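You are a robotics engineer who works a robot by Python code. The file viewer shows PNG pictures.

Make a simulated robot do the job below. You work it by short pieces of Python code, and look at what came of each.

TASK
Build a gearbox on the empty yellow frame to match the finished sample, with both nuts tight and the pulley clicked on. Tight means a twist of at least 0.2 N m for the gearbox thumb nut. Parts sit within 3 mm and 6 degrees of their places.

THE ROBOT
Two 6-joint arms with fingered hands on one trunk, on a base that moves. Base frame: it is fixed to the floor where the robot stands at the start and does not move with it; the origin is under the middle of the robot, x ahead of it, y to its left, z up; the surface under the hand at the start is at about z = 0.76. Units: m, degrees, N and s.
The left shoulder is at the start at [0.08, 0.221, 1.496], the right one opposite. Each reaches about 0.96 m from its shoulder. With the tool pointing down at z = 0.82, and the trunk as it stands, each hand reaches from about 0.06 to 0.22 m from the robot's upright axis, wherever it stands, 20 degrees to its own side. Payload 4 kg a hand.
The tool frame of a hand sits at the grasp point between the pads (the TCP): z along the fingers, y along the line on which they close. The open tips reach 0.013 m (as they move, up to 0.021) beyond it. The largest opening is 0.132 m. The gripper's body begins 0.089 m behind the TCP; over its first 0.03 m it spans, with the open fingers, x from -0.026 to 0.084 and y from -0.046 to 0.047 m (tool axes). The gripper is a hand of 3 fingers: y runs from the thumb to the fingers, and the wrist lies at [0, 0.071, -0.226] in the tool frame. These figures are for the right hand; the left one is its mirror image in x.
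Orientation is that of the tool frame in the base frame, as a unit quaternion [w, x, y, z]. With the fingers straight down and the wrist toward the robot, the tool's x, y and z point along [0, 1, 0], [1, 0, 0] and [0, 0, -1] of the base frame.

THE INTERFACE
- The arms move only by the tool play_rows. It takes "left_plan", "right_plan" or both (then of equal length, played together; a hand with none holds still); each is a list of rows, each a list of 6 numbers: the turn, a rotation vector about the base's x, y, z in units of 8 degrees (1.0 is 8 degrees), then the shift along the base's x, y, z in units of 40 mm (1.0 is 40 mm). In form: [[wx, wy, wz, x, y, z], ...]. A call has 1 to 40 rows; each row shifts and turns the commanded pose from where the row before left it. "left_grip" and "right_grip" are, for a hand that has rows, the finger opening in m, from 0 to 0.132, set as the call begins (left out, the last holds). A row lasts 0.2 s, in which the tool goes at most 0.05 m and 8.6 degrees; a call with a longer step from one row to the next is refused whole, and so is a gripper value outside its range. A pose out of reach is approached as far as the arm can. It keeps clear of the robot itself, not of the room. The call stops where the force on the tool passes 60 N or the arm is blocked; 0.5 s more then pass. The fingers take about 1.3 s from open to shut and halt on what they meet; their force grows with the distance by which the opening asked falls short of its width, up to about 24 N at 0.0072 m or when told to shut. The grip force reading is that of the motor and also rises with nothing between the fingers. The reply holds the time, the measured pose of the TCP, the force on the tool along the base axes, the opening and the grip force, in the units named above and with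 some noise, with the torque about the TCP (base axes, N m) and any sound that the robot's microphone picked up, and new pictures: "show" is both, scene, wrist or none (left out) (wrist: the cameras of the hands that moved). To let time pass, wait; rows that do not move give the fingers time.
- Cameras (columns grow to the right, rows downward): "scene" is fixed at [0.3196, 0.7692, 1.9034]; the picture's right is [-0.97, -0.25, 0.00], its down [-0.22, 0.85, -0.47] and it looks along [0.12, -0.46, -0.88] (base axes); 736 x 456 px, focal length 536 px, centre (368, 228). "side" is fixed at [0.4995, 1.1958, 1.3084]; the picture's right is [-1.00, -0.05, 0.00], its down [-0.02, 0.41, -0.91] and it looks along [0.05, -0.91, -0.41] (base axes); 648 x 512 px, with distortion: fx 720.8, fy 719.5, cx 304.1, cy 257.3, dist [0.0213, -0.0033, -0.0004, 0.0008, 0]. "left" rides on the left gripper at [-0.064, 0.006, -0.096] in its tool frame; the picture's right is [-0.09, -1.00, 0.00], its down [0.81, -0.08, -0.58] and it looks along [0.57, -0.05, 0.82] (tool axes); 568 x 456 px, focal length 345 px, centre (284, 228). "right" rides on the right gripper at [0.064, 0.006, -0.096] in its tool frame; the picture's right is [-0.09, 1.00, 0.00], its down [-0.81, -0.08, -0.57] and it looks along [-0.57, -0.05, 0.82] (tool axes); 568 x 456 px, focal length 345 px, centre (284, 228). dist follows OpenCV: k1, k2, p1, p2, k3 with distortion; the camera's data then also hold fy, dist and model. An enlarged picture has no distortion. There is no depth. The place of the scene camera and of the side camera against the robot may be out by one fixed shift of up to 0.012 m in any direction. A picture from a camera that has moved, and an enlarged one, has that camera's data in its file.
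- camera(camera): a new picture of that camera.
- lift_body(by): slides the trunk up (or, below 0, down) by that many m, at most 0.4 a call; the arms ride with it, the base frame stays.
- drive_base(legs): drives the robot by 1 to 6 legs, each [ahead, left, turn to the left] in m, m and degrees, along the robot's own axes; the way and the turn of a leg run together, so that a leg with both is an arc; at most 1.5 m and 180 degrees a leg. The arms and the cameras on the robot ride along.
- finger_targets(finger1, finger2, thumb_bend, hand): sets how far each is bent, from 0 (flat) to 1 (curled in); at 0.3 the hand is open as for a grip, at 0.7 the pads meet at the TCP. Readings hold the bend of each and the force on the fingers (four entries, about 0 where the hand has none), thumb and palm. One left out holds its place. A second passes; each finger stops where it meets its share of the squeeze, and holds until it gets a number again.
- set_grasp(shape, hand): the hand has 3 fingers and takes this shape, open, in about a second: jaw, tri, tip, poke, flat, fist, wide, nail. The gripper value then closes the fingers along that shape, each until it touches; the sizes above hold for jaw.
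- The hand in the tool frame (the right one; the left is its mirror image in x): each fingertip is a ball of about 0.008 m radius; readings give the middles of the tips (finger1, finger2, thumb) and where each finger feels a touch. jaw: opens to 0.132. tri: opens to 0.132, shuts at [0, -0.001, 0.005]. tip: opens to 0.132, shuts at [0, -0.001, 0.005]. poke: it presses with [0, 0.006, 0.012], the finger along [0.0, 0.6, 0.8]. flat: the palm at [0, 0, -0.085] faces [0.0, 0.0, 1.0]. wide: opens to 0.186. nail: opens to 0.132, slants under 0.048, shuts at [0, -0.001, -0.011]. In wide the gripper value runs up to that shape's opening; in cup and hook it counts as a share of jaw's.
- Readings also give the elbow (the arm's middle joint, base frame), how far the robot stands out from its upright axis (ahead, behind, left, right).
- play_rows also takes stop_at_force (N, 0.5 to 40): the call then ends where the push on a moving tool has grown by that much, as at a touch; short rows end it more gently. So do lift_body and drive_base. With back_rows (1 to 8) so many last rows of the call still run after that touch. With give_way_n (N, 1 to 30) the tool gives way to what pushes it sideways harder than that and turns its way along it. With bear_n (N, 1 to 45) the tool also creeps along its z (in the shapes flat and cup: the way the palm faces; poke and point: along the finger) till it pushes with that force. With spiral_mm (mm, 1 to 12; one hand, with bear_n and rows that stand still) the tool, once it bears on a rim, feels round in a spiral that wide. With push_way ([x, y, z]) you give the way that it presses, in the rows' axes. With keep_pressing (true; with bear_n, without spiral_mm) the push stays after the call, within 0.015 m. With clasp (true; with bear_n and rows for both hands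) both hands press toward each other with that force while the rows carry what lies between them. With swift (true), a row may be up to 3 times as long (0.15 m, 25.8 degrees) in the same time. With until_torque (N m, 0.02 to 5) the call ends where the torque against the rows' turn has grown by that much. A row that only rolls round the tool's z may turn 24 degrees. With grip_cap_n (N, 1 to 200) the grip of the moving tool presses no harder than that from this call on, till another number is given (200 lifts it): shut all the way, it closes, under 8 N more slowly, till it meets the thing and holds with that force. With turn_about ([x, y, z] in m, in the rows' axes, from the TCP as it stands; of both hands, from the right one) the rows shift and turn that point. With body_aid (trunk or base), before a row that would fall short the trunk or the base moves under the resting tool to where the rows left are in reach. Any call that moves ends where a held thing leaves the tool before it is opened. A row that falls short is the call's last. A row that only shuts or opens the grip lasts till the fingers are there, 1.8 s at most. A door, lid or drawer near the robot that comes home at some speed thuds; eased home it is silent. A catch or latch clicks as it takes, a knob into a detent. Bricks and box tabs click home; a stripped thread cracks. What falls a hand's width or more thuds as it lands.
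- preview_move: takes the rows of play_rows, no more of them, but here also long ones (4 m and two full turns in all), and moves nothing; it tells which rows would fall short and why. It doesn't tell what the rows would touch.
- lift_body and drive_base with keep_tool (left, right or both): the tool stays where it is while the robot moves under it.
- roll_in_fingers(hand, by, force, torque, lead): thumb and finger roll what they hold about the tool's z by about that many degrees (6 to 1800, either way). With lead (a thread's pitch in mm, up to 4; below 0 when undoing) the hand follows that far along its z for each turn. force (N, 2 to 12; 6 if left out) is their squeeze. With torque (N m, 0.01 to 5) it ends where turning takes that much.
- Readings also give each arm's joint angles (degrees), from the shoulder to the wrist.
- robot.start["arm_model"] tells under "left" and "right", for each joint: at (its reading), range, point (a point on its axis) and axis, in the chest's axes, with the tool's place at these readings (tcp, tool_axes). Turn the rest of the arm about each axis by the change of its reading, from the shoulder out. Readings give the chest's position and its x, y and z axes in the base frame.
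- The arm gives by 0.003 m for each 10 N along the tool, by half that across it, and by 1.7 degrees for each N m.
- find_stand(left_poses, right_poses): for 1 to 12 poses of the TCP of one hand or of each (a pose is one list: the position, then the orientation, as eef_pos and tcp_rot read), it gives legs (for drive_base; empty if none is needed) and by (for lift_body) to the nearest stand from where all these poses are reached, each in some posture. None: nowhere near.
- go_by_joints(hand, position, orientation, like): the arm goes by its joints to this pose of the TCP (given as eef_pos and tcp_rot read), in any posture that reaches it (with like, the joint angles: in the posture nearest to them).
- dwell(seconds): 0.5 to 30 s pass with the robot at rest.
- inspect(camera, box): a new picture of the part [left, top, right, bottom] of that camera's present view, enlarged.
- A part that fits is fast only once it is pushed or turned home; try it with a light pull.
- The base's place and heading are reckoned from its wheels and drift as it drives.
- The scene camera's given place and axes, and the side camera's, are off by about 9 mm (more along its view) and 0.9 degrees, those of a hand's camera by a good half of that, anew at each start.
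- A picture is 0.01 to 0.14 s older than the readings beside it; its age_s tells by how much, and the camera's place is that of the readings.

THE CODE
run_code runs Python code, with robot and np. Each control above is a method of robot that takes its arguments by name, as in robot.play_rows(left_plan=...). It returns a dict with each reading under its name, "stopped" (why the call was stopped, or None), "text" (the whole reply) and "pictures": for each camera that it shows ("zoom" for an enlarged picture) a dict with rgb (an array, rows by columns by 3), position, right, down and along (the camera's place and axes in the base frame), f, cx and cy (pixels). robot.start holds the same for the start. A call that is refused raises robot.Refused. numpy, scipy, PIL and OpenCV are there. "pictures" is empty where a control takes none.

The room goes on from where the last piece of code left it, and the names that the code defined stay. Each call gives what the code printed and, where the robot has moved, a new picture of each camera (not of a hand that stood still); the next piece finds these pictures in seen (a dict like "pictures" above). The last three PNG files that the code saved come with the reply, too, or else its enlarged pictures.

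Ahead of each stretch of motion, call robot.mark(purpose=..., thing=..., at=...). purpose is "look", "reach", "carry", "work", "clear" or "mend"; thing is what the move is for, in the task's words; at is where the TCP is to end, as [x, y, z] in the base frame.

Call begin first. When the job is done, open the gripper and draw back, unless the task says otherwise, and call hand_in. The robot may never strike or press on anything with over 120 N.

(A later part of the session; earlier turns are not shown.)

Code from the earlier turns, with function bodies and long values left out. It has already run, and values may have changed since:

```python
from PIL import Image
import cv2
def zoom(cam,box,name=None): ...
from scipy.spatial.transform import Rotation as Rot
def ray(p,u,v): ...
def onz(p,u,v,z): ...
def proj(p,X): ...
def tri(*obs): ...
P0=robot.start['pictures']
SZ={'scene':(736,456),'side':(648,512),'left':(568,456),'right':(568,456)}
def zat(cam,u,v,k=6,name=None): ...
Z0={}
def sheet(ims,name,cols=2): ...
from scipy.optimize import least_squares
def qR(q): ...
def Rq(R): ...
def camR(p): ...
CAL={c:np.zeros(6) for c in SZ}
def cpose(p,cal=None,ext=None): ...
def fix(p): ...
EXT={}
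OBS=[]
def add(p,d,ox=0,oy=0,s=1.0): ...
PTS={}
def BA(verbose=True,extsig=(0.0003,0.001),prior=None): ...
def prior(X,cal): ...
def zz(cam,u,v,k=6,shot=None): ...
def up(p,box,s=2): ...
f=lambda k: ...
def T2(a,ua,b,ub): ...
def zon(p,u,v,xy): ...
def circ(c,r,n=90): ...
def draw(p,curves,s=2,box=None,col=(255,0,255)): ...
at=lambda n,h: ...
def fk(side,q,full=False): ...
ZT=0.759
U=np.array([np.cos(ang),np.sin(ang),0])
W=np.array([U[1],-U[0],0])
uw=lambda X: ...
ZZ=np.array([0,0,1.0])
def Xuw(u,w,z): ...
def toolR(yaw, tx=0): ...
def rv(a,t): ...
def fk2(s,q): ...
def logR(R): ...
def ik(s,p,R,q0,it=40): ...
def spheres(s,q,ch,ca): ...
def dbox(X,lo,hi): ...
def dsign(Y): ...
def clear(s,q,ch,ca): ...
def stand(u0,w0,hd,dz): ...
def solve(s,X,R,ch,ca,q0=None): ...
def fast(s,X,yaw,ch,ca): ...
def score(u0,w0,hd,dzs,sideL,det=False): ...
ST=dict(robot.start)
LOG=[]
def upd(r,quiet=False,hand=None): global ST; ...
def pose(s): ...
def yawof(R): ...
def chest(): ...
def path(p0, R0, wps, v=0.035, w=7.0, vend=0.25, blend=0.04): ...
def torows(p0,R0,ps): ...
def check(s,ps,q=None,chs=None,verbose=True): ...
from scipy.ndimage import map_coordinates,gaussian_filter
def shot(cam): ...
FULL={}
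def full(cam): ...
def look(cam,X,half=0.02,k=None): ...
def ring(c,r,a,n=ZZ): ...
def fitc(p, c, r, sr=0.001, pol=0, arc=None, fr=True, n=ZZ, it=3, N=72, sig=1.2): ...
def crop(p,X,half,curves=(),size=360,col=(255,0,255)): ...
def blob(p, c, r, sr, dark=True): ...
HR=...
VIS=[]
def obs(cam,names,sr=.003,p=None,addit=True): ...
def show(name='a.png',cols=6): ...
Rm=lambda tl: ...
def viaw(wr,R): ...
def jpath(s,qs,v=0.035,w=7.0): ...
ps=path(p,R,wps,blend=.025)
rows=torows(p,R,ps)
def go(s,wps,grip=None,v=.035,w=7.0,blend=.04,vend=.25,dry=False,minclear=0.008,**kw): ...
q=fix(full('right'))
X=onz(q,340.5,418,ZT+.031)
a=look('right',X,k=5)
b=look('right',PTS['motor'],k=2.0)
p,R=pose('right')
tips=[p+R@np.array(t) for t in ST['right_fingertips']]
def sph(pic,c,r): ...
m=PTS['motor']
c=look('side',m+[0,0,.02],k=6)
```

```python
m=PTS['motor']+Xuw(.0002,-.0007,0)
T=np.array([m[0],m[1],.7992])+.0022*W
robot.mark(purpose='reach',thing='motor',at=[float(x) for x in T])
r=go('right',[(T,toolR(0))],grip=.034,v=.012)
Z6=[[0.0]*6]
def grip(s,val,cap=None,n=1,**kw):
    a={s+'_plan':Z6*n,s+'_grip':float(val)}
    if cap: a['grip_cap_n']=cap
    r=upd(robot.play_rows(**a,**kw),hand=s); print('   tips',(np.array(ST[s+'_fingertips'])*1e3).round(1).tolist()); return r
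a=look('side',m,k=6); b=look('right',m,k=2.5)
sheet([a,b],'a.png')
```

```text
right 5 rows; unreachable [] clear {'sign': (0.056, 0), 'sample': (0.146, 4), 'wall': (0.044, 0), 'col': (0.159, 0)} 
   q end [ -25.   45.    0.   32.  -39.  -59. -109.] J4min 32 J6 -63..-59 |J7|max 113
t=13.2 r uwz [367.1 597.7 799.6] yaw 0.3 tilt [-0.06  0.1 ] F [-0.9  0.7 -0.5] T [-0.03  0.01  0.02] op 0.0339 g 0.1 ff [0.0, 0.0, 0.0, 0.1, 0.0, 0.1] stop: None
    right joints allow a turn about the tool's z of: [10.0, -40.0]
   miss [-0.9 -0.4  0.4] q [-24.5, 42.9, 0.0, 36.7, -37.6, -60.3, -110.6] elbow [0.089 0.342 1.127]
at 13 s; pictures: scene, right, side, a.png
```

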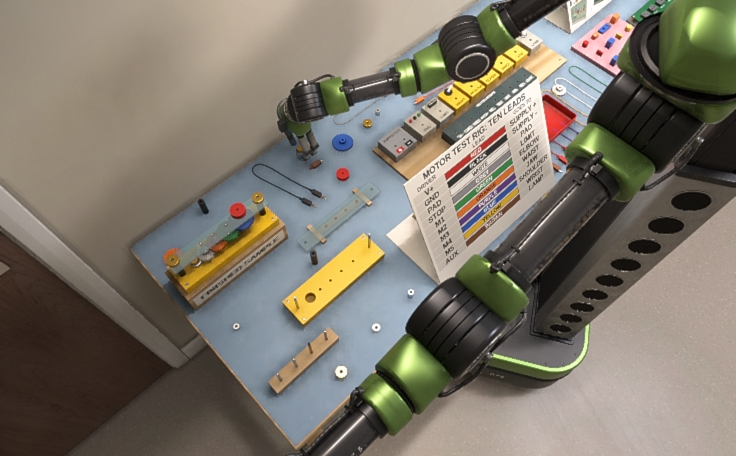

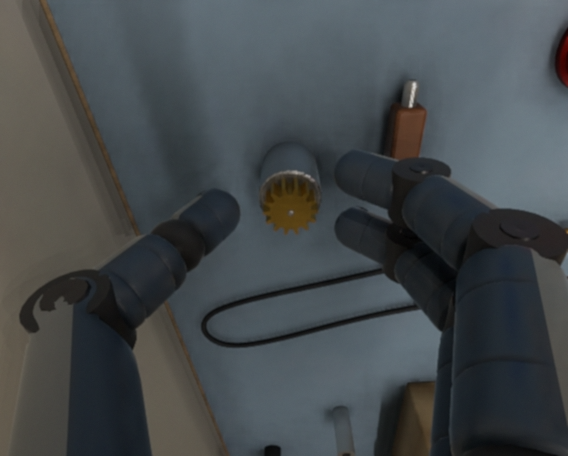

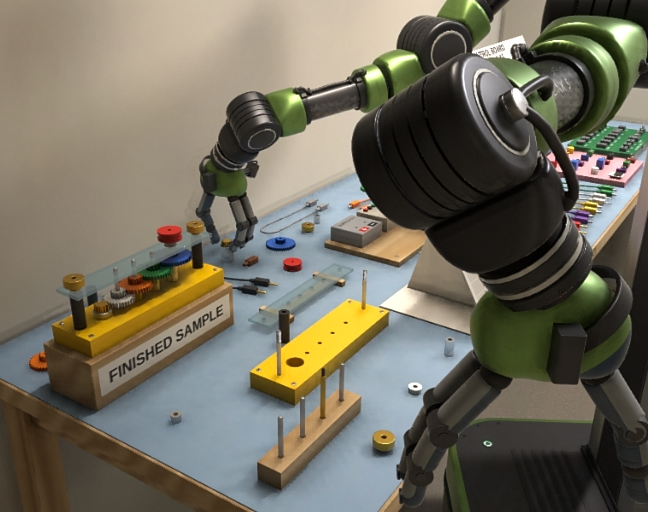

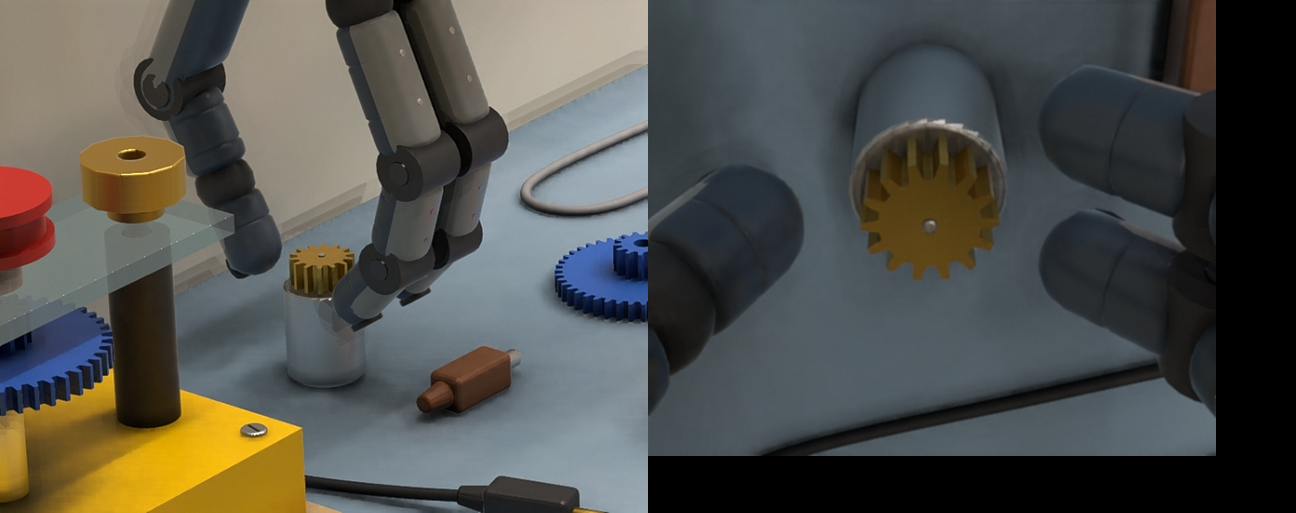

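```python
obs('right',['motor'],.002); VIS.clear()
r=grip('right',0.0,cap=12); print(r['text'])
a=look('side',m,k=6); b=look('right',m,k=2.5)
sheet([a,b],'a.png')
```

```text
right motor off [-0.36 -0.26] r 0.99 0.049 1.0
t=14.7 r uwz [368.  596.6 800.2] yaw 0.3 tilt [-0.06  0.1 ] F [-0.1 -0.1  2.6] T [ 0.06  0.01 -0.02] op 0.0105 g 6.2 ff [2.6, 2.5, 0.1, 0.1, 4.0, 0.0] stop: None
    left_mean force: [-0.11, -0.21, 0.06] | right_mean force: [-0.2, 0.17, 0.99] | right_touch: [[0.0082, 0.009, 0.0119], [-0.0077, 0.0086, 0.0117], [0.0002, -0.0096, 0.0059]] | right joints allow a turn about the tool's z of: [10.0, -40.0]
   tips [[11.4, 12.1, 5.7], [-11.8, 12.1, 4.7], [-0.6, -14.7, 3.4]]
clock: 14.7
left_eef_pos: [0.3732, 0.815, 0.9792]
left_tcp_rot: [0.001, 0.707, 0.707, -0.002]
left_force: [0.2, -0.5, 0.4]
left_mean force: [-0.11, -0.21, 0.06]
left_ft_torque: [-0.03, -0.03, 0.02]
left_opening: 0.1319
left_grip_force: 0.0
left_shape: jaw
left_bend: [0.3, 0.3, 0.3]
left_finger forces: [0.0, 0.0, 0.1, 0.0, 0.0, 0.0]
left_fingertips: [[-0.0121, 0.0742, 0.0051], [0.0116, 0.0739, 0.0046], [-0.0003, -0.0758, 0.0038]]
left_joint angles: [58.5, 62.6, 0.0, 29.0, -35.9, -110.9, -65.8]
left_elbow: [0.2626, 0.5204, 1.2364]
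right_eef_pos: [0.701, 0.0001, 0.8002]
right_tcp_rot: [0.0, -0.49, 0.872, 0.001]
right_force: [-0.1, 0.0, 2.6]
right_mean force: [-0.2, 0.17, 0.99]
right_ft_torque: [0.04, 0.05, -0.02]
right_opening: 0.0105
right_grip_force: 6.2
right_shape: tri
right_bend: [0.68, 0.68, 0.66]
right_finger forces: [2.6, 2.5, 0.1, 0.1, 4.0, 0.0]
right_fingertips: [[0.0114, 0.0121, 0.0057], [-0.0118, 0.0121, 0.0047], [-0.0006, -0.0147, 0.0034]]
right_touch: [[0.0082, 0.009, 0.0119], [-0.0077, 0.0086, 0.0117], [0.0002, -0.0096, 0.0059]]
right_joint angles: [-24.5, 42.9, 0.0, 36.8, -37.5, -60.3, -110.7]
right_elbow: [0.337, -0.1053, 1.1255]
right joints allow a turn about the tool's z of: [10.0, -40.0]
trunk travel left (down, up): [-0.628, 0.212]
robot x, y, heading: [0.0023, 0.0003, -0.1]
stands out: [0.758, 0.29, 0.867, 0.312]
chest position: [0.0043, 0.0037, 1.375]
chest axes: [[1.0, 0.0, -0.0027], [0.0, 1.0, -0.0024], [0.0027, 0.0024, 1.0]]
at 15 s; pictures: scene, right, side, a.png
```

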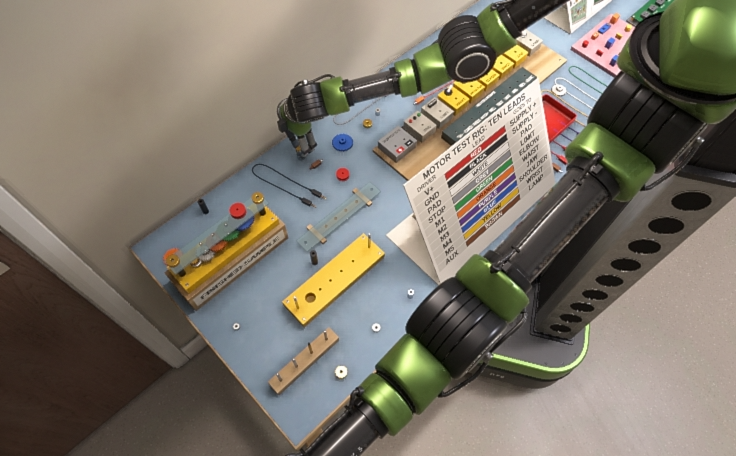

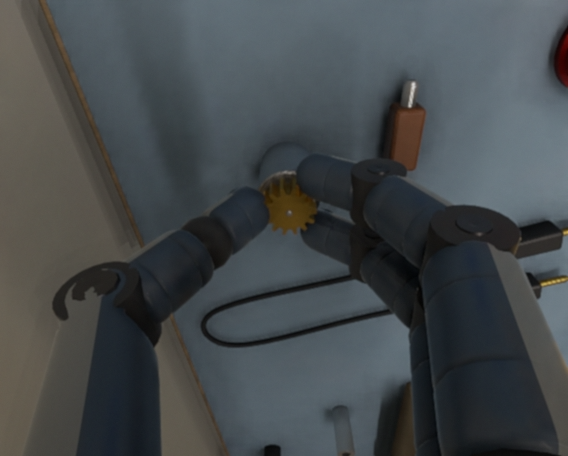

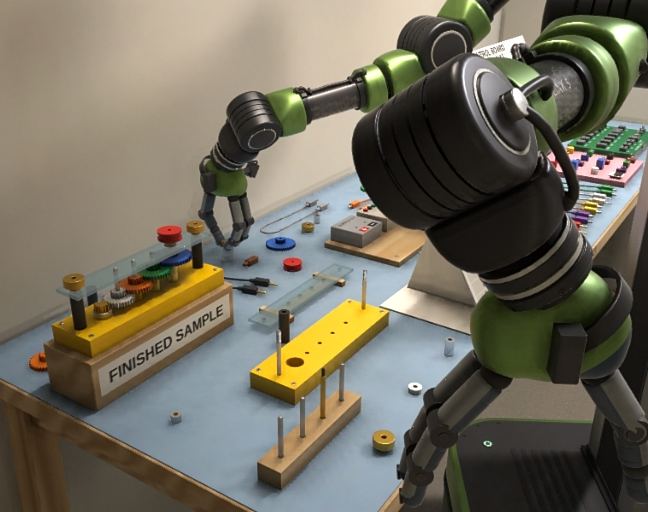

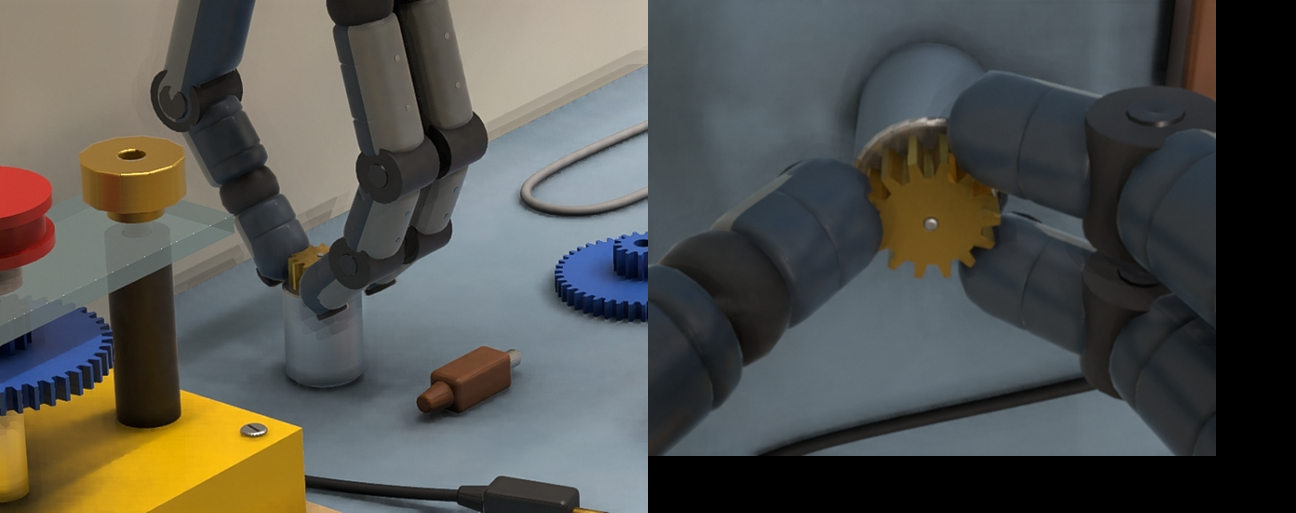

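```python
def rel(s,d,n=1,grip=None,rot=None,quiet=False,**kw):
    # n equal rows that shift by d (bench axes u,w,z in mm) and turn by rot (bench axes, degrees) in all
    D=Xuw(*d)*1e-3/n/.04; Wv=(Xuw(*rot)/8/n) if rot is not None else np.zeros(3)
    a={s+'_plan':[[float(x) for x in np.concatenate([Wv,D])]]*n}
    if grip is not None: a[s+'_grip']=float(grip)
    return upd(robot.play_rows(**a,**kw),hand=s,quiet=quiet)
robot.mark(purpose='carry',thing='motor',at=[float(x) for x in PTS['hm']+[0,0,.021]])
r=rel('right',(0,0,15),4); print(ST['right_fingertips'])
m2=m+[0,0,.015]
a=look('side',m2,k=6); b=look('right',m2,k=2.5)
sheet([a,b],'a.png')
```

```text
t=16.2 r uwz [367.8 597.2 814.1] yaw 0.3 tilt [-0.06  0.1 ] F [-0.2 -0.7 -1.3] T [ 0.02 -0.04  0.  ] op 0.0087 g 12.1 ff [5.2, 5.4, 0.0, 0.0, 9.8, 0.0] stop: None
    right_touch: [[0.0072, 0.0098, 0.0129], [-0.0066, 0.0099, 0.0132], [-0.0004, -0.0075, 0.0054]] | right joints allow a turn about the tool's z of: [20.0, -40.0]
[[0.0117, 0.0115, 0.0061], [-0.0115, 0.0125, 0.0058], [0.0003, -0.0129, 0.0025]]
at 16 s; pictures: scene, right, side, a.png
```

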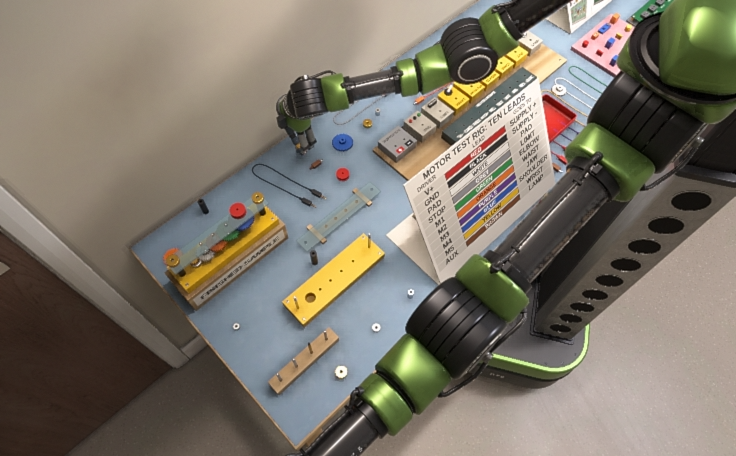

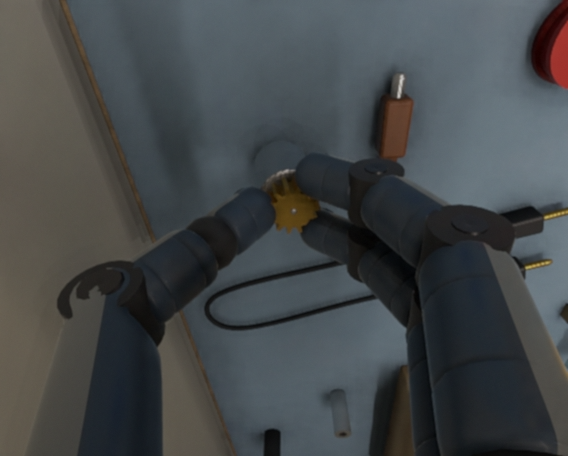

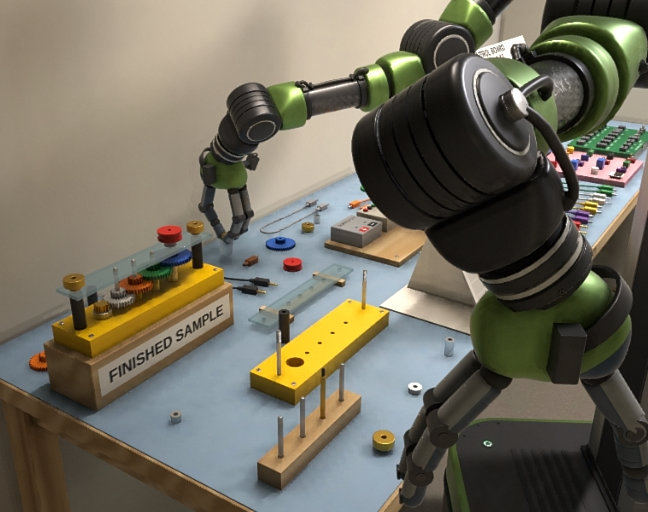

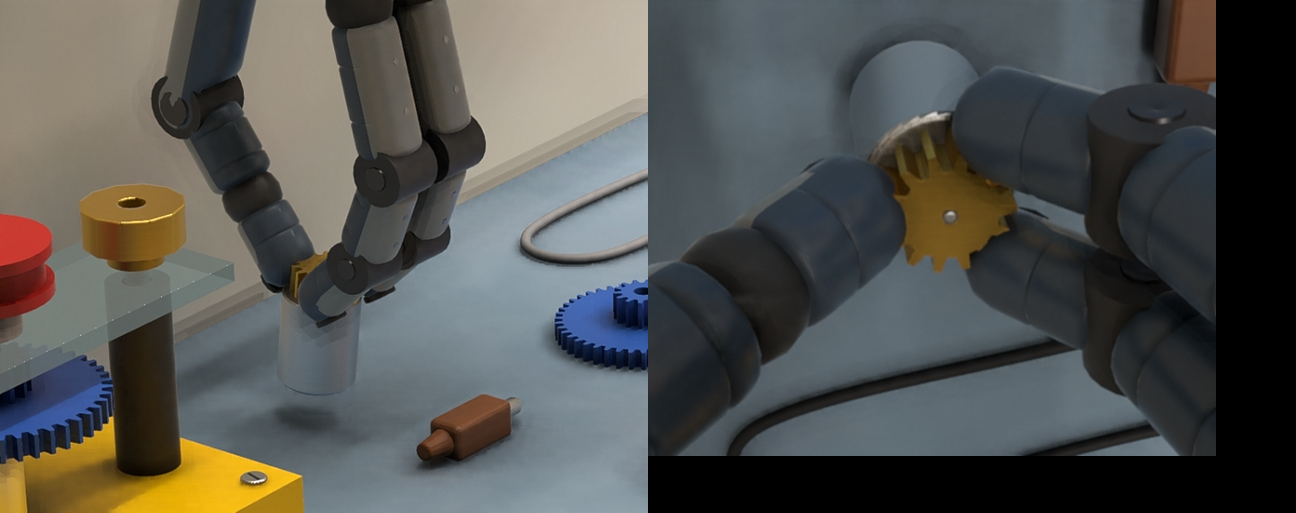

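```python
def caps(s):
    p,R=pose(s); out=[]
    for t in ST[s+'_fingertips']:
        t=np.array(t); sg=1 if t[1]>0 else -1; k=np.array([t[0],sg*max(.036,abs(t[1])+.012),-.045]); j=t+np.array([0,sg*.016,-.014])
        out+=[(p+R@t,p+R@j,.0105),(p+R@j,p+R@k,.0125),(p+R@k,p+R@np.array([t[0],sg*.026,-.09]),.014)]
    return out
def occl(o,X,cs):
    m=np.zeros(len(X),bool); D=X-o; L=np.linalg.norm(D,axis=1); D=D/L[:,None]
    for a,b,r in cs:
        for t in np.linspace(0,1,6):
            c=a+t*(b-a)-o; s_=D@c; d=np.sqrt(np.maximum(c@c-s_**2,0)); m|=(d<r)&(s_<L+r*.5)
    return m
def contour(model,c,n,o):
    e=o-c; e=e-(e@n)*n; e/=np.linalg.norm(e); g=np.cross(n,e); X=[];N=[]
    for pr in model:
        if pr[0]=='sil':
            _,r,z0,z1=pr[:4]; k=max(4,int(abs(z1-z0)/.0008)); dh=np.linalg.norm((o-c)-((o-c)@n)*n); ca=min(r/dh,.9); sa=np.sqrt(1-ca*ca)
            for sg in(1,-1):
                d=ca*e+sg*sa*g; X.append(c+r*d+np.linspace(z0,z1,k)[:,None]*n); N.append(np.tile(d,(k,1)))
        else:
            _,r,z,a0,a1=pr[:5]; k=max(8,int(r*np.radians(a1-a0)/.0005)); a=np.radians(np.linspace(a0,a1,k)); d=np.cos(a)[:,None]*e+np.sin(a)[:,None]*g
            X.append(c+z*n+r*d); N.append(d)
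    return np.concatenate(X),np.concatenate(N)
def fitpart(pics,model,c,n=ZZ,sr=.002,cs=(),it=5,sz=.002,sn=.1,sxy=.01,vis=.02,size=440,mid=0.0,wts=None):
    c=np.array(c,float);n=np.array(n,float);c0=c.copy();n0=n.copy(); qs=[fix(p) for p in pics]; ims=[gaussian_filter(p['rgb'].astype(float),(1,1,0)) for p in pics]
    for k in range(it):
        data=[]
        for ii,(q,im) in enumerate(zip(qs,ims)):
            o=q['position']; mdl=model[ii] if isinstance(model,tuple) else model; X,N=contour(mdl,c,n,o); uv=proj(q,X); H,Wd=im.shape[:2]
            ok=~occl(o,X,cs)&(uv[:,0]>8)&(uv[:,0]<Wd-8)&(uv[:,1]>8)&(uv[:,1]<H-8)
            T_=np.cross(n,N); 
            tan=np.zeros((len(X),2)); i0=0
            tz=proj(q,X+n*1e-4)-uv; tt=proj(q,X+T_*1e-4)-uv; 
            issil=np.concatenate([np.full(len(contour([pr],c,n,o)[0]),pr[0]=='sil') for pr in mdl]); tan=np.where(issil[:,None],tz,tt); tan/=np.linalg.norm(tan,axis=1)[:,None]; nn=np.stack([-tan[:,1],tan[:,0]],1)
            ppm=q['f']/np.linalg.norm(c-o); s=np.linspace(-1,1,41)*max(sr*ppm,2.0); P=uv[None]+s[:,None,None]*nn[None]-.5
            V=np.stack([map_coordinates(im[...,j],[P[...,1],P[...,0]],order=1,mode='nearest') for j in range(3)],-1); g=np.linalg.norm(np.gradient(V,axis=0),axis=-1)*(1-.5*(s/s[-1])**2)[:,None]
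            i=np.clip(g.argmax(0),1,39); j=np.arange(len(X)); y0,y1,y2=g[i-1,j],g[i,j],g[i+1,j]; off=s[i]+np.clip(.5*(y0-y2)/(y0-2*y1+y2-1e-9),-1,1)*(s[1]-s[0])
            wt=np.minimum(y1/(np.median(y1[ok])+1e-9),1)*ok if ok.any() else ok*0.0
            data.append((q,mdl,uv+off[:,None]*nn,nn,wt*(wts[ii] if wts else 1),ppm))
        def res(x):
            cc=c+x[:3]; n2=n+x[3]*U+x[4]*W; n2/=np.linalg.norm(n2); r=[]
            for q,mdl,tg,nn,wt,ppm in data: r.append(((proj(q,contour(mdl,cc,n2,q['position'])[0])-tg)*nn).sum(1)/ppm*wt/(sr*.12+5e-5))
            r.append([(cc[2]-c0[2])/sz*3,(n2-n0)@U/sn*3,(n2-n0)@W/sn*3,(cc-c0)[0]/sxy,(cc-c0)[1]/sxy]); return np.concatenate(r)
        x=least_squares(res,np.zeros(5),x_scale=[1e-3]*3+[.02]*2,loss='cauchy',max_nfev=30).x
        c=c+x[:3]; n=n+x[3]*U+x[4]*W; n/=np.linalg.norm(n); sr=max(sr*.6,.0004)
    for p,(q,mdl,tg,nn,wt,ppm) in zip(pics,data):
        X,_=contour(mdl,c,n,q['position']); VIS.append(dots(p,c+mid*n,vis,X[wt>0],size))
    return c,n
def dots(p,X,half,pts,size=440,col=(255,0,255)):
    im=crop(p,X,half,size=size); q=fix(p); u,v=proj(q,X); h=half*q['f']/((X-q['position'])@q['along']); s=size/(2*h)
    if len(pts):
        for a in (np.atleast_2d(proj(q,pts))-[u-h,v-h])*s-.5: cv2.circle(im,tuple(np.round(a*16).astype(int)),12,col,-1,cv2.LINE_AA,4)
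    return im
def tiltof(n): return np.degrees([n@U,n@W]).round(2)
MOT=[('sil',.012,.002,.026),('circ',.012,0.0003,-75,75),('circ',.0009,.0392,0,360)]
p,R=pose('right'); c0=np.array([m[0],m[1],ZT+.0135])+.002*W; n0=ZZ-.1*W; n0/=np.linalg.norm(n0)
sc=look('scene',m2,k=6)
c,n=fitpart([a,b,sc],MOT,c0,n0,sr=.002,cs=caps('right'),vis=.028,mid=.02); show(cols=3)
print(uw(c),tiltof(n),'in tool',(R.T@(c-p)*1e3).round(2),R.T@n)
```

```text
[0.3674 0.6004 0.7736] [  5.64 -11.82] in tool [ 0.47 -3.21 40.47] [-0.1006  0.2074 -0.9731]
at 16 s; pictures: a.png
```

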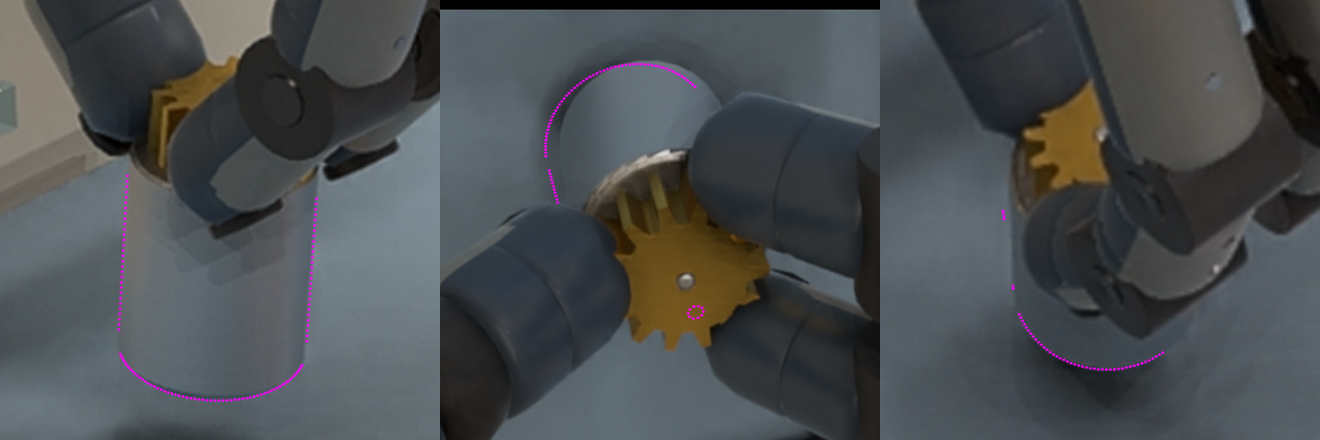

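```python
top=onz(fix(b),950-648,216,.812); print(uw(top))
for tl in(.1,.13):
    n0=ZZ-tl*W;n0/=np.linalg.norm(n0)
    c,n=fitpart([a,b,sc],MOT,top-.0392*n0,n0,sr=.0008,cs=caps('right'),vis=.028,mid=.02,it=6)
    print(uw(c),tiltof(n),'in tool',(R.T@(c-p)*1e3).round(2),R.T@n)
show(cols=3)
```

```text
[0.3667 0.5932 0.812 ]
[0.3667 0.5971 0.7729] [ 0.36 -6.18] in tool [ 1.14  0.06 41.22] [-0.0078  0.1095 -0.994 ]
[0.3678 0.5984 0.7732] [-1.25 -7.73] in tool [ 0.06 -1.23 40.89] [ 0.0201  0.1368 -0.9904]
at 16 s; pictures: a.png
```

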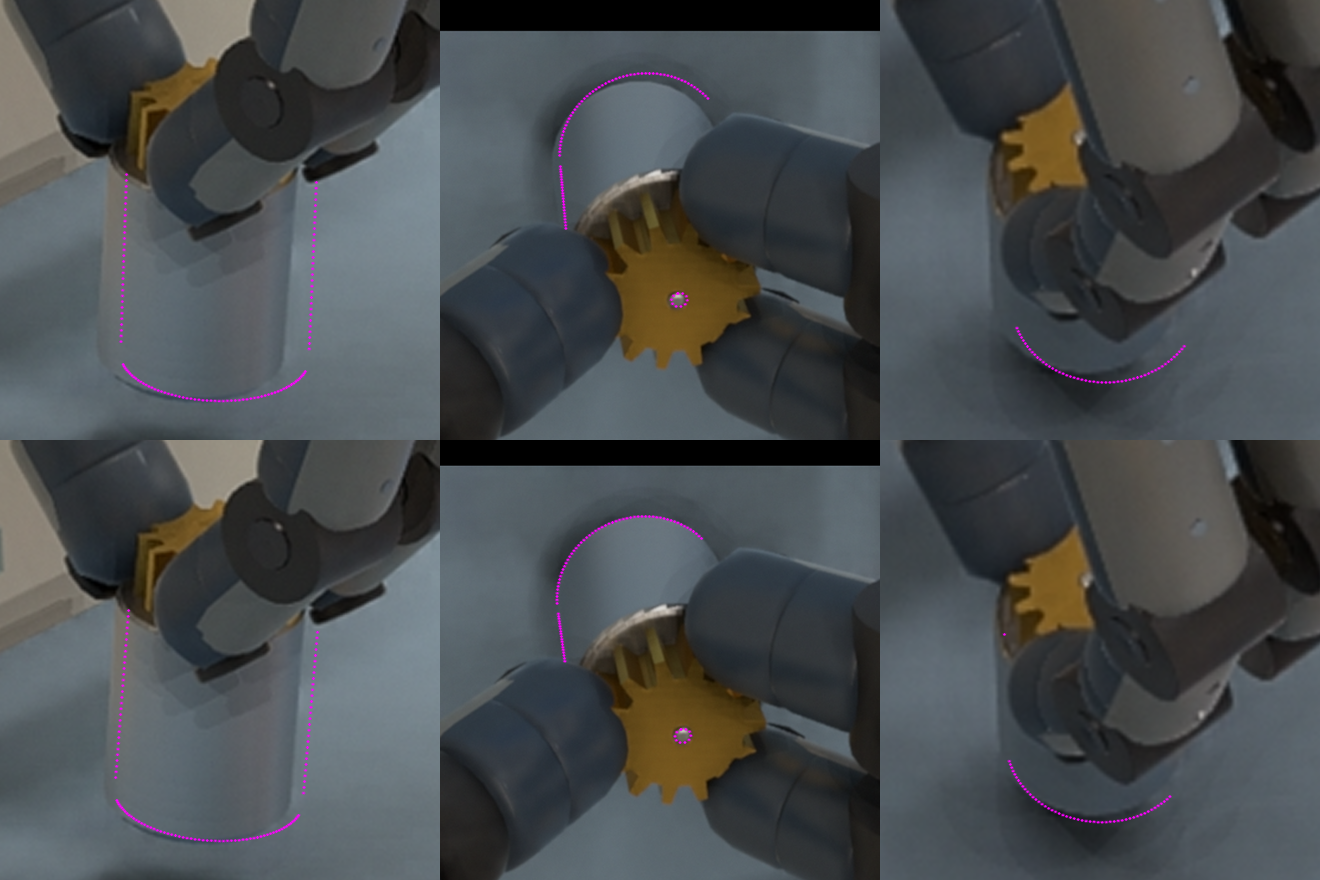

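```python
for (cam,t),pc in FULL.items():
    if cam!='right': continue
    L=[l for l in LOG if l['clock']==t][-1]; pp=np.array(L['right_eef_pos']);RR=qR(L['right_tcp_rot'])
    print(t,(RR.T@(pc['position']-pp)*1e3).round(2),(RR.T@pc['along']).round(4),pc['age_s'])
for nm,pc in(('a',a),('b',b),('sc',sc)): print(nm,{k:v for k,v in pc.items() if k!='rgb'})
a2=look('side',m2,k=6); b2=look('right',m2,k=2.5)
print(a2['cx'],a2['cy'],b2['cx'],b2['cy'],b2['position'])
p,R=pose('right'); tips=[p+R@np.array(t) for t in ST['right_fingertips']]
cur=lambda pc:[sph(pc,t,.008) for t in tips]+[circ([m[0],m[1],ZT+.0139],.012),circ([m[0],m[1],ZT+.0139+.028],.012),[m[0],m[1],ZT+.0139+.0392]]
sheet([crop(a2,m2-.01*ZZ,.04,cur(a2),700),crop(b2,m2-.01*ZZ,.035,cur(b2),700)],'a.png')
```

```text
3.0 [ 62.93   6.16 -94.71] [-0.5718 -0.0514  0.8187] 0.096
4.5 [ 64.77   6.1  -96.39] [-0.5741 -0.0512  0.8172] 0.092
9.1 [ 63.22   5.17 -95.87] [-0.5717 -0.0518  0.8188] 0.095
11.8 [ 63.72   6.5  -96.35] [-0.5725 -0.0545  0.818 ] 0.091
13.2 [ 63.65   5.26 -95.75] [-0.574  -0.0539  0.8171] 0.12
14.7 [ 65.02   5.01 -95.76] [-0.5733 -0.053   0.8177] 0.116
16.2 [ 64.28   6.87 -95.65] [-0.5721 -0.054   0.8184] 0.112
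a {'position': array([0.4995, 1.1958, 1.3084]), 'right': array([-0.9987, -0.0507,  0.    ]), 'down': array([-0.021 ,  0.4133, -0.9103]), 'along': array([ 0.0462, -0.9092, -0.4139]), 'f': 4327.1, 'cx': 786.6, 'cy': 405.7, 'age_s': 0.094, 'cam': 'side', 'shot': 'side0'}
b {'position': array([ 0.6622, -0.0519,  0.9097]), 'right': array([-0.8019,  0.5975,  0.0015]), 'down': array([0.4894, 0.6553, 0.5753]), 'along': array([ 0.3428,  0.462 , -0.8179]), 'f': 863.8, 'cx': 277.7, 'cy': 258.0, 'age_s': 0.112, 'cam': 'right', 'shot': 'right@16.2'}
sc {'position': array([0.3196, 0.7692, 1.9034]), 'right': array([-0.9684, -0.2494,  0.    ]), 'down': array([-0.2198,  0.8536, -0.4724]), 'along': array([ 0.1178, -0.4575, -0.8814]), 'f': 3206.4, 'cx': 777.9, 'cy': 724.7, 'age_s': 0.105, 'cam': 'scene', 'shot': 'scene0'}
786.6 405.7 277.7 258.0 [ 0.6622 -0.0519  0.9097]
at 16 s; pictures: a.png
```

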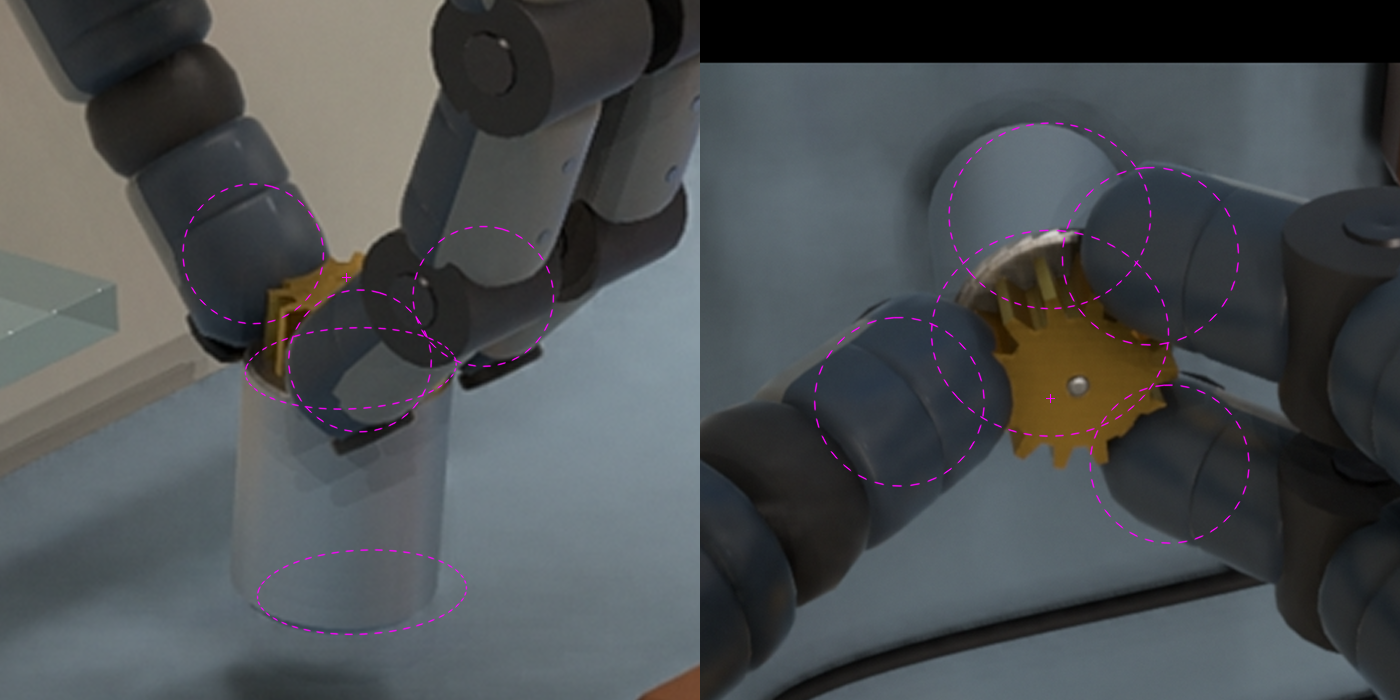

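```python
r=upd(robot.dwell(seconds=1.0),hand='right')
b3=zoom('right',[173,125,400,307]); b2b=b2
def pinpx(pc,u,v):
    im=pc['rgb'].astype(float)[int(v)-15:int(v)+15,int(u)-15:int(u)+15]; w=np.maximum(im[...,2]-60,0); yy,xx=np.mgrid[:30,:30]; uu=(w*xx).sum()/w.sum()+int(u)-15+.5; vv=(w*yy).sum()/w.sum()+int(v)-15+.5
    return np.array([(uu-pc['cx'])/pc['f'],(vv-pc['cy'])/pc['f']])*110
print(b3['cx'],b3['cy'],pinpx(b2,302,216),pinpx(b3,302+b3['cx']-b2['cx'],216+b3['cy']-b2['cy']))
sheet([b2,b3],'a.png')
```

```text
t=17.2 r uwz [367.8 597.5 814.4] yaw 0.3 tilt [-0.06  0.1 ] F [-0.8 -0.5 -0.2] T [ 0.   -0.04  0.02] op 0.0087 g 12.0 ff [5.3, 5.3, 0.0, 0.0, 9.8, 0.0] stop: None
    left_mean force: [0.07, 0.19, -0.04] | right_mean force: [-0.25, -0.19, -0.23] | right_touch: [[0.0073, 0.01, 0.0127], [-0.0073, 0.0101, 0.0129], [0.0002, -0.0069, 0.0062]]
277.7 258.0 [ 3.172  -5.4096] [ 3.1666 -5.4055]
at 17 s; pictures: scene, side, a.png
```

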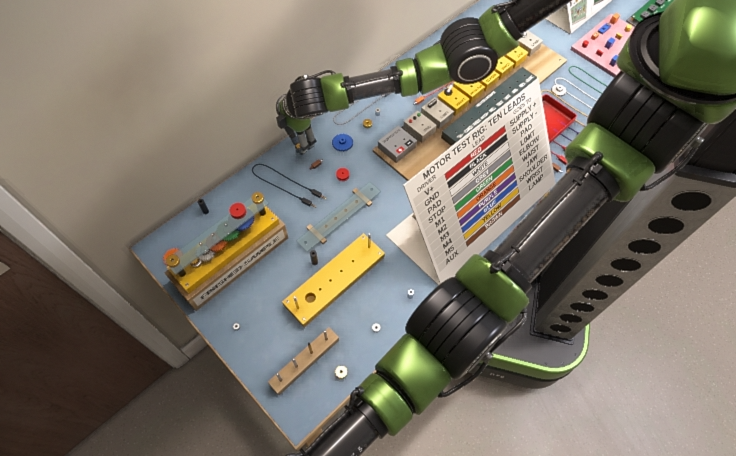

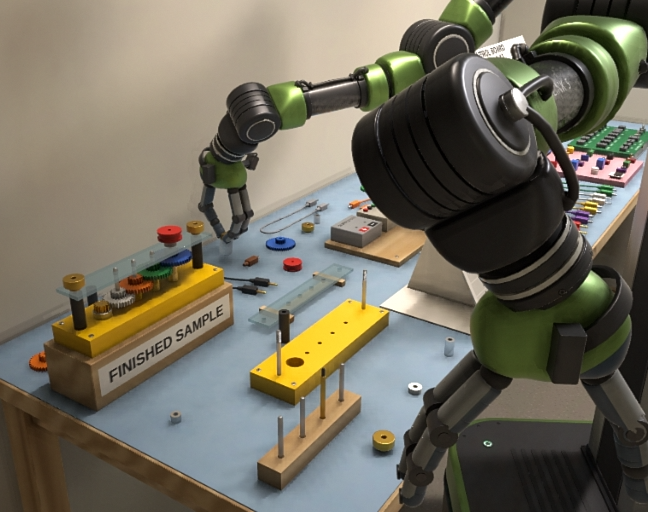

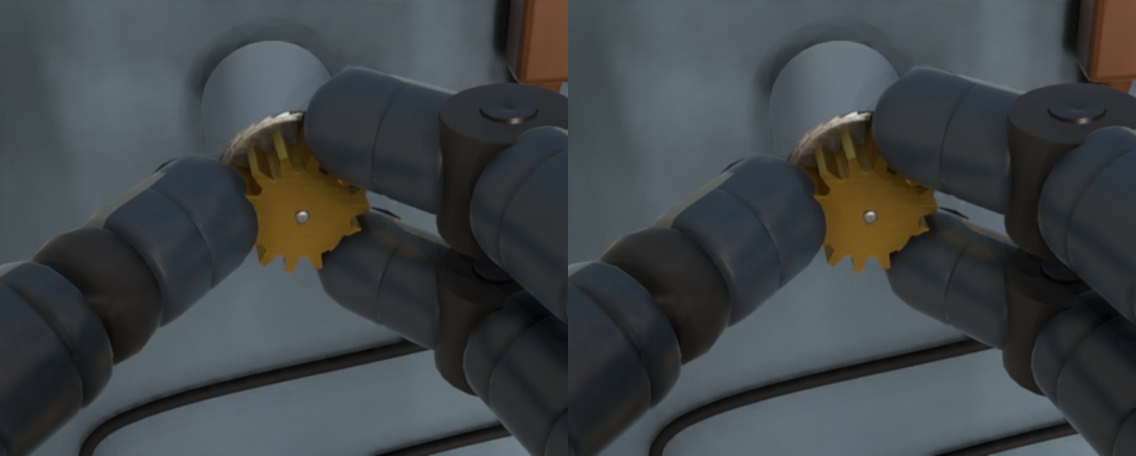

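```python
# nominal camera mounts, from the data so far
Ms=[]
for (cam,t),pc in FULL.items():
    if cam=='right':
        L=[l for l in LOG if l['clock']==t][-1]; Ms.append(qR(L['right_tcp_rot']).T@camR(pc))
Mr=Rot.from_matrix(np.array(Ms)).mean().as_matrix(); Mx=np.diag([-1,1,1.])
MOUNT={'right':(np.array([.064,.006,-.096]),Mr),'left':(np.array([-.064,.006,-.096]),Mx@Mr@np.diag([-1,1,1.]))}
print(MOUNT['left'][1].T,(qR(robot.start['left_tcp_rot']).T@camR(P0['left'])).T)
STAND=0; TS={0:np.zeros(6)}; PIV=Xuw(.53,.27,.8)
def tsR(k): return Rot.from_rotvec(TS[k][3:]).as_matrix()
def toW(p,R=None,k=None):
    k=STAND if k is None else k; Rk=tsR(k); p2=PIV+Rk@(np.array(p)-PIV)+TS[k][:3]
    return p2 if R is None else (p2,Rk@R)
def fuse(pc,L):
    s=pc['cam']; mt,mR=MOUNT[s]; R1=camR(pc)@mR.T; p1=pc['position']-R1@mt; R2=qR(L[s+'_tcp_rot']); p2=np.array(L[s+'_eef_pos'])
    R=Rot.from_matrix(np.array([R1,R2])).mean().as_matrix(); p=(p1+p2)/2; Rc=R@mR
    pc.update(position=p+R@mt,right=Rc[:,0],down=Rc[:,1],along=Rc[:,2],tool=(p,R),stand=STAND,fused=True)
for pc in {id(o[0]):o[0] for o in OBS}.values():
    if pc['cam']=='right' and not pc.get('fused'):
        t=0.0 if pc['shot']=='right0' else float(pc['shot'].split('@')[1]); fuse(pc,robot.start if t==0 else [l for l in LOG if l['clock']==t][-1])
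FULL.clear()
def zz(cam,u,v,k=6,shot=None):
    p=zat(cam,u,v,k); p['cam']=cam; p['shot']=shot or cam+'0'
    if cam in MOUNT: fuse(p,ST)
    return p
def full(cam):
    k=(cam,ST['clock'])
    if k not in FULL:
        p=robot.camera(camera=cam)['pictures'][cam]; p['cam']=cam;p['shot']=shot(cam)
        if cam in MOUNT: fuse(p,ST)
        if len(FULL)>12: FULL.pop(next(iter(FULL)))
        FULL[k]=p
    return FULL[k]
def cpose(p,cal=None,ext=None):
    c=CAL[p['cam']] if cal is None else cal
    R=camR(p); t=np.array(p['position'])+R@c[:3]; R2=R@Rot.from_rotvec(c[3:]).as_matrix()
    if p['cam'] in MOUNT:
        if ext is not None:
            Re=Rot.from_rotvec(ext[3:]).as_matrix(); tp=p['tool'][0]; t=tp+Re@(t-tp)+ext[:3]; R2=Re@R2
        t,R2=toW(t,R2,p['stand'])
    return t,R2
def pose(s):
    k=(s,ST['clock'])
    if k in FULL:
        p,R=FULL[k]['tool']; e=EXT.get(shot(s))
        if e is not None: p=p+e[:3]; R=Rot.from_rotvec(e[3:]).as_matrix()@R
        return toW(p,R)
    return toW(ST[s+'_eef_pos'],qR(ST[s+'_tcp_rot']))
def chest(): return toW(ST['chest position'],np.array(ST['chest axes']).T)
def torows(p0,R0,ps):
    rows=[];Rk=tsR(STAND).T
    for p,R in ps:
        rows.append([float(x) for x in np.concatenate([Rk@np.degrees(Rot.from_matrix(R@R0.T).as_rotvec())/8,Rk@(p-p0)/.04])]); p0,R0=p,R
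    return rows
from scipy.sparse import lil_matrix
def BA(verbose=True,extsig=(0.00045,0.0012)):
    names=[n for n in sorted({o[1] for o in OBS}) if len({o[0]['shot'] for o in OBS if o[1]==n})>=2]
    ob=[o for o in OBS if o[1] in names]; shots=sorted({o[0]['shot'] for o in ob if o[0]['cam'] in MOUNT}); cams=list(SZ); sts=sorted(TS)
    X0=[PTS[n] if n in PTS else tri(*[(fix(o[0]),o[2],o[3]) for o in ob if o[1]==n])[0] for n in names]
    x0=np.concatenate([CAL[c] for c in cams]+[TS[k] for k in sts]+[np.zeros(6)]+[EXT.get(s,np.zeros(6)) for s in shots]+X0)
    nb=4+len(sts)+1+len(shots)
    isw=np.array([o[0]['cam'] in MOUNT for o in ob]); ci=np.array([cams.index(o[0]['cam']) for o in ob]); zi=4+len(sts)
    ti=np.array([4+sts.index(o[0]['stand']) if w else zi for o,w in zip(ob,isw)]); ei=np.array([zi+1+shots.index(o[0]['shot']) if w else zi for o,w in zip(ob,isw)])
    pi=np.array([names.index(o[1]) for o in ob]); Rc=np.array([camR(o[0]) for o in ob]); tc=np.array([o[0]['position'] for o in ob]); tp=np.array([o[0]['tool'][0] if w else np.zeros(3) for o,w in zip(ob,isw)])
    F=np.array([o[0]['f'] for o in ob])[:,None]; uv=np.array([[o[2]-o[0]['cx'],o[3]-o[0]['cy']] for o in ob]); sg=np.array([o[4] for o in ob])[:,None]
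    sig=np.array([[.009]*3+[.012]*3]*2+[[.004]*3+[.007]*3]*2+[[1e-6]*6 if k==0 else [.03,.03,.0007,.0012,.0012,.04] for k in sts]+[[1e-6]*6]+[[extsig[0]]*3+[extsig[1]]*3]*len(shots))
    mv=lambda A,v:np.einsum('nij,nj->ni',A,v)
    def err(x):
        B=x[:6*nb].reshape(nb,6); RB=Rot.from_rotvec(B[:,3:]).as_matrix(); X=x[6*nb:].reshape(-1,3)
        t=tc+mv(Rc,B[ci,:3]); R=Rc@RB[ci]; t=tp+mv(RB[ei],t-tp)+B[ei,:3]; R=RB[ei]@R; t=PIV+mv(RB[ti],t-PIV)+B[ti,:3]; R=RB[ti]@R
        Y=np.einsum('nji,nj->ni',R,X[pi]-t); return F*Y[:,:2]/Y[:,2:]-uv,B,X
    def res(x):
        e,B,X=err(x); e=(e/sg).ravel(); e=np.sign(e)*np.sqrt(8*(np.sqrt(1+e*e/4)-1)+1e-18)
        return np.concatenate([e,(B/sig).ravel(),prior(dict(zip(names,X)),None)])
    x=x0.copy()
    for it in range(12):
        r0=res(x); J=np.stack([(res(x+1e-7*np.eye(1,len(x),i)[0])-r0)/1e-7 for i in range(len(x))],1); H=J.T@J; dx=-np.linalg.solve(H,J.T@r0); x=x+dx
        if np.abs(dx).max()<1e-5: break
    e,B,X=err(x); sd=np.sqrt(np.diag(np.linalg.inv(H)))
    for i,c in enumerate(cams): CAL[c]=B[i].copy()
    for i,k in enumerate(sts): TS[k]=B[4+i].copy()
    for i,s in enumerate(shots): EXT[s]=B[zi+1+i].copy()
    for i,n in enumerate(names): PTS[n]=X[i].copy()
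    if verbose:
        print('rms',np.sqrt(np.mean((e/sg)**2)).round(2),'big:',[(o[0]['shot'],o[1],ee.round(1)) for o,ee in zip(ob,e) if np.linalg.norm(ee)/o[4]>2.5],'ext rms',(np.sqrt(np.mean(B[zi+1:,:3]**2))*1e3).round(2),np.degrees(np.sqrt(np.mean(B[zi+1:,3:]**2))).round(3))
        for i,c in enumerate(cams+['stand%d'%k for k in sts]):
            if c in MOUNT or c=='stand%d'%STAND: print('  ',c,(B[i,:3]*1e3).round(2),np.degrees(B[i,3:]).round(2),'sd',(sd[6*i:6*i+3]*1e3).round(2),np.degrees(sd[6*i+3:6*i+6]).round(2))
OBS[:]=[o for o in OBS if not(o[1] in('h1','h2','h3','h4','hm'))]
for cam,pcs in(('scene',[Z0['sc_frameL']]*5),('side',[Z0['sd_frame']]*4+[Z0['sd_frameR']])):
    for n,pc in zip(['hm','h1','h2','h3','h4'],pcs):
        obs(cam,[n],.001,p=pc); o=OBS[-1]; OBS[-1]=o[:4]+(0.4,)
show(cols=5)
BA()
print({n:(uw(PTS[n])*1e3).round(1) for n in ['motor','blue','studL','hm','h1','h2','h3','h4','studR']})
q=np.array(ST['right_joint angles']); ql=np.array(ST['left_joint angles'])
for t in np.linspace(0,1,5):
    ch,ca=stand(.40*t,-.085*t,31.66-21.66*t,0.0); print(t,{k:round(float(v),3) for k,v in clear('right',q,ch,ca).items()},{k:round(float(v),3) for k,v in clear('left',ql,ch,ca).items()})
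```

```text
[[-0.0928 -0.9957  0.0007]
 [ 0.8144 -0.0763 -0.5752]
 [ 0.5728 -0.0528  0.818 ]] [[-0.0928 -0.9957  0.0002]
 [ 0.8146 -0.076  -0.575 ]
 [ 0.5726 -0.0532  0.8181]]
scene hm off [ 0.17 -0.15] r 12.32 0.051 0.99
scene h1 off [-0.05 -0.08] r 3.05 0.025 1.0
scene h2 off [-0.08 -0.04] r 3.02 0.02 1.0
scene h3 off [-0.09  0.  ] r 3.03 0.02 1.0
scene h4 off [-0.1  -0.04] r 3.04 0.022 1.0
side hm off [ 0.1  -0.15] r 12.31 0.051 1.0
side h1 off [-0.03 -0.16] r 3.07 0.02 1.0
side h2 off [-0.05 -0.13] r 3.05 0.02 1.0
side h3 off [ 0.08 -0.18] r 3.06 0.024 1.0
side h4 off [-0.05 -0.14] r 3.05 0.03 0.97
rms 0.3 big: [] ext rms 0.18 0.005
   left [0. 0. 0.] [0. 0. 0.] sd [4. 4. 4.] [0.4 0.4 0.4]
   right [-0.54  1.28 -4.04] [ 0.04  0.01 -0.37] sd [0.71 1.34 1.88] [0.14 0.21 0.23]
   stand0 [-0.  0.  0.] [-0.  0.  0.] sd [0. 0. 0.] [0. 0. 0.]
{'motor': array([367.7, 596.2, 797.5]), 'blue': array([258.2, 556.2, 772.9]), 'studL': array([647.8, 273.6, 848.5]), 'hm': array([612.2, 273.8, 782.7]), 'h1': array([583.5, 273.8, 782.6]), 'h2': array([552.3, 273.9, 782.6]), 'h3': array([518.6, 273.9, 782.5]), 'h4': array([482.4, 273.9, 782.5]), 'studR': array([430.4, 273.8, 848.4])}
0.0 {'sign': 0.155, 'sample': 0.188, 'wall': 0.048, 'col': 0.157} {'sign': 0.398, 'sample': 0.57, 'wall': 0.638, 'col': 0.194}
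0.25 {'sign': 0.151, 'sample': 0.154, 'wall': 0.038, 'col': 0.157} {'sign': 0.432, 'sample': 0.541, 'wall': 0.605, 'col': 0.194}
0.5 {'sign': 0.147, 'sample': 0.124, 'wall': 0.033, 'col': 0.157} {'sign': 0.479, 'sample': 0.523, 'wall': 0.547, 'col': 0.194}
0.75 {'sign': 0.144, 'sample': 0.1, 'wall': 0.035, 'col': 0.157} {'sign': 0.513, 'sample': 0.503, 'wall': 0.483, 'col': 0.194}
1.0 {'sign': 0.143, 'sample': 0.081, 'wall': 0.042, 'col': 0.157} {'sign': 0.558, 'sample': 0.497, 'wall': 0.421, 'col': 0.194}
at 17 s; pictures: a.png
```

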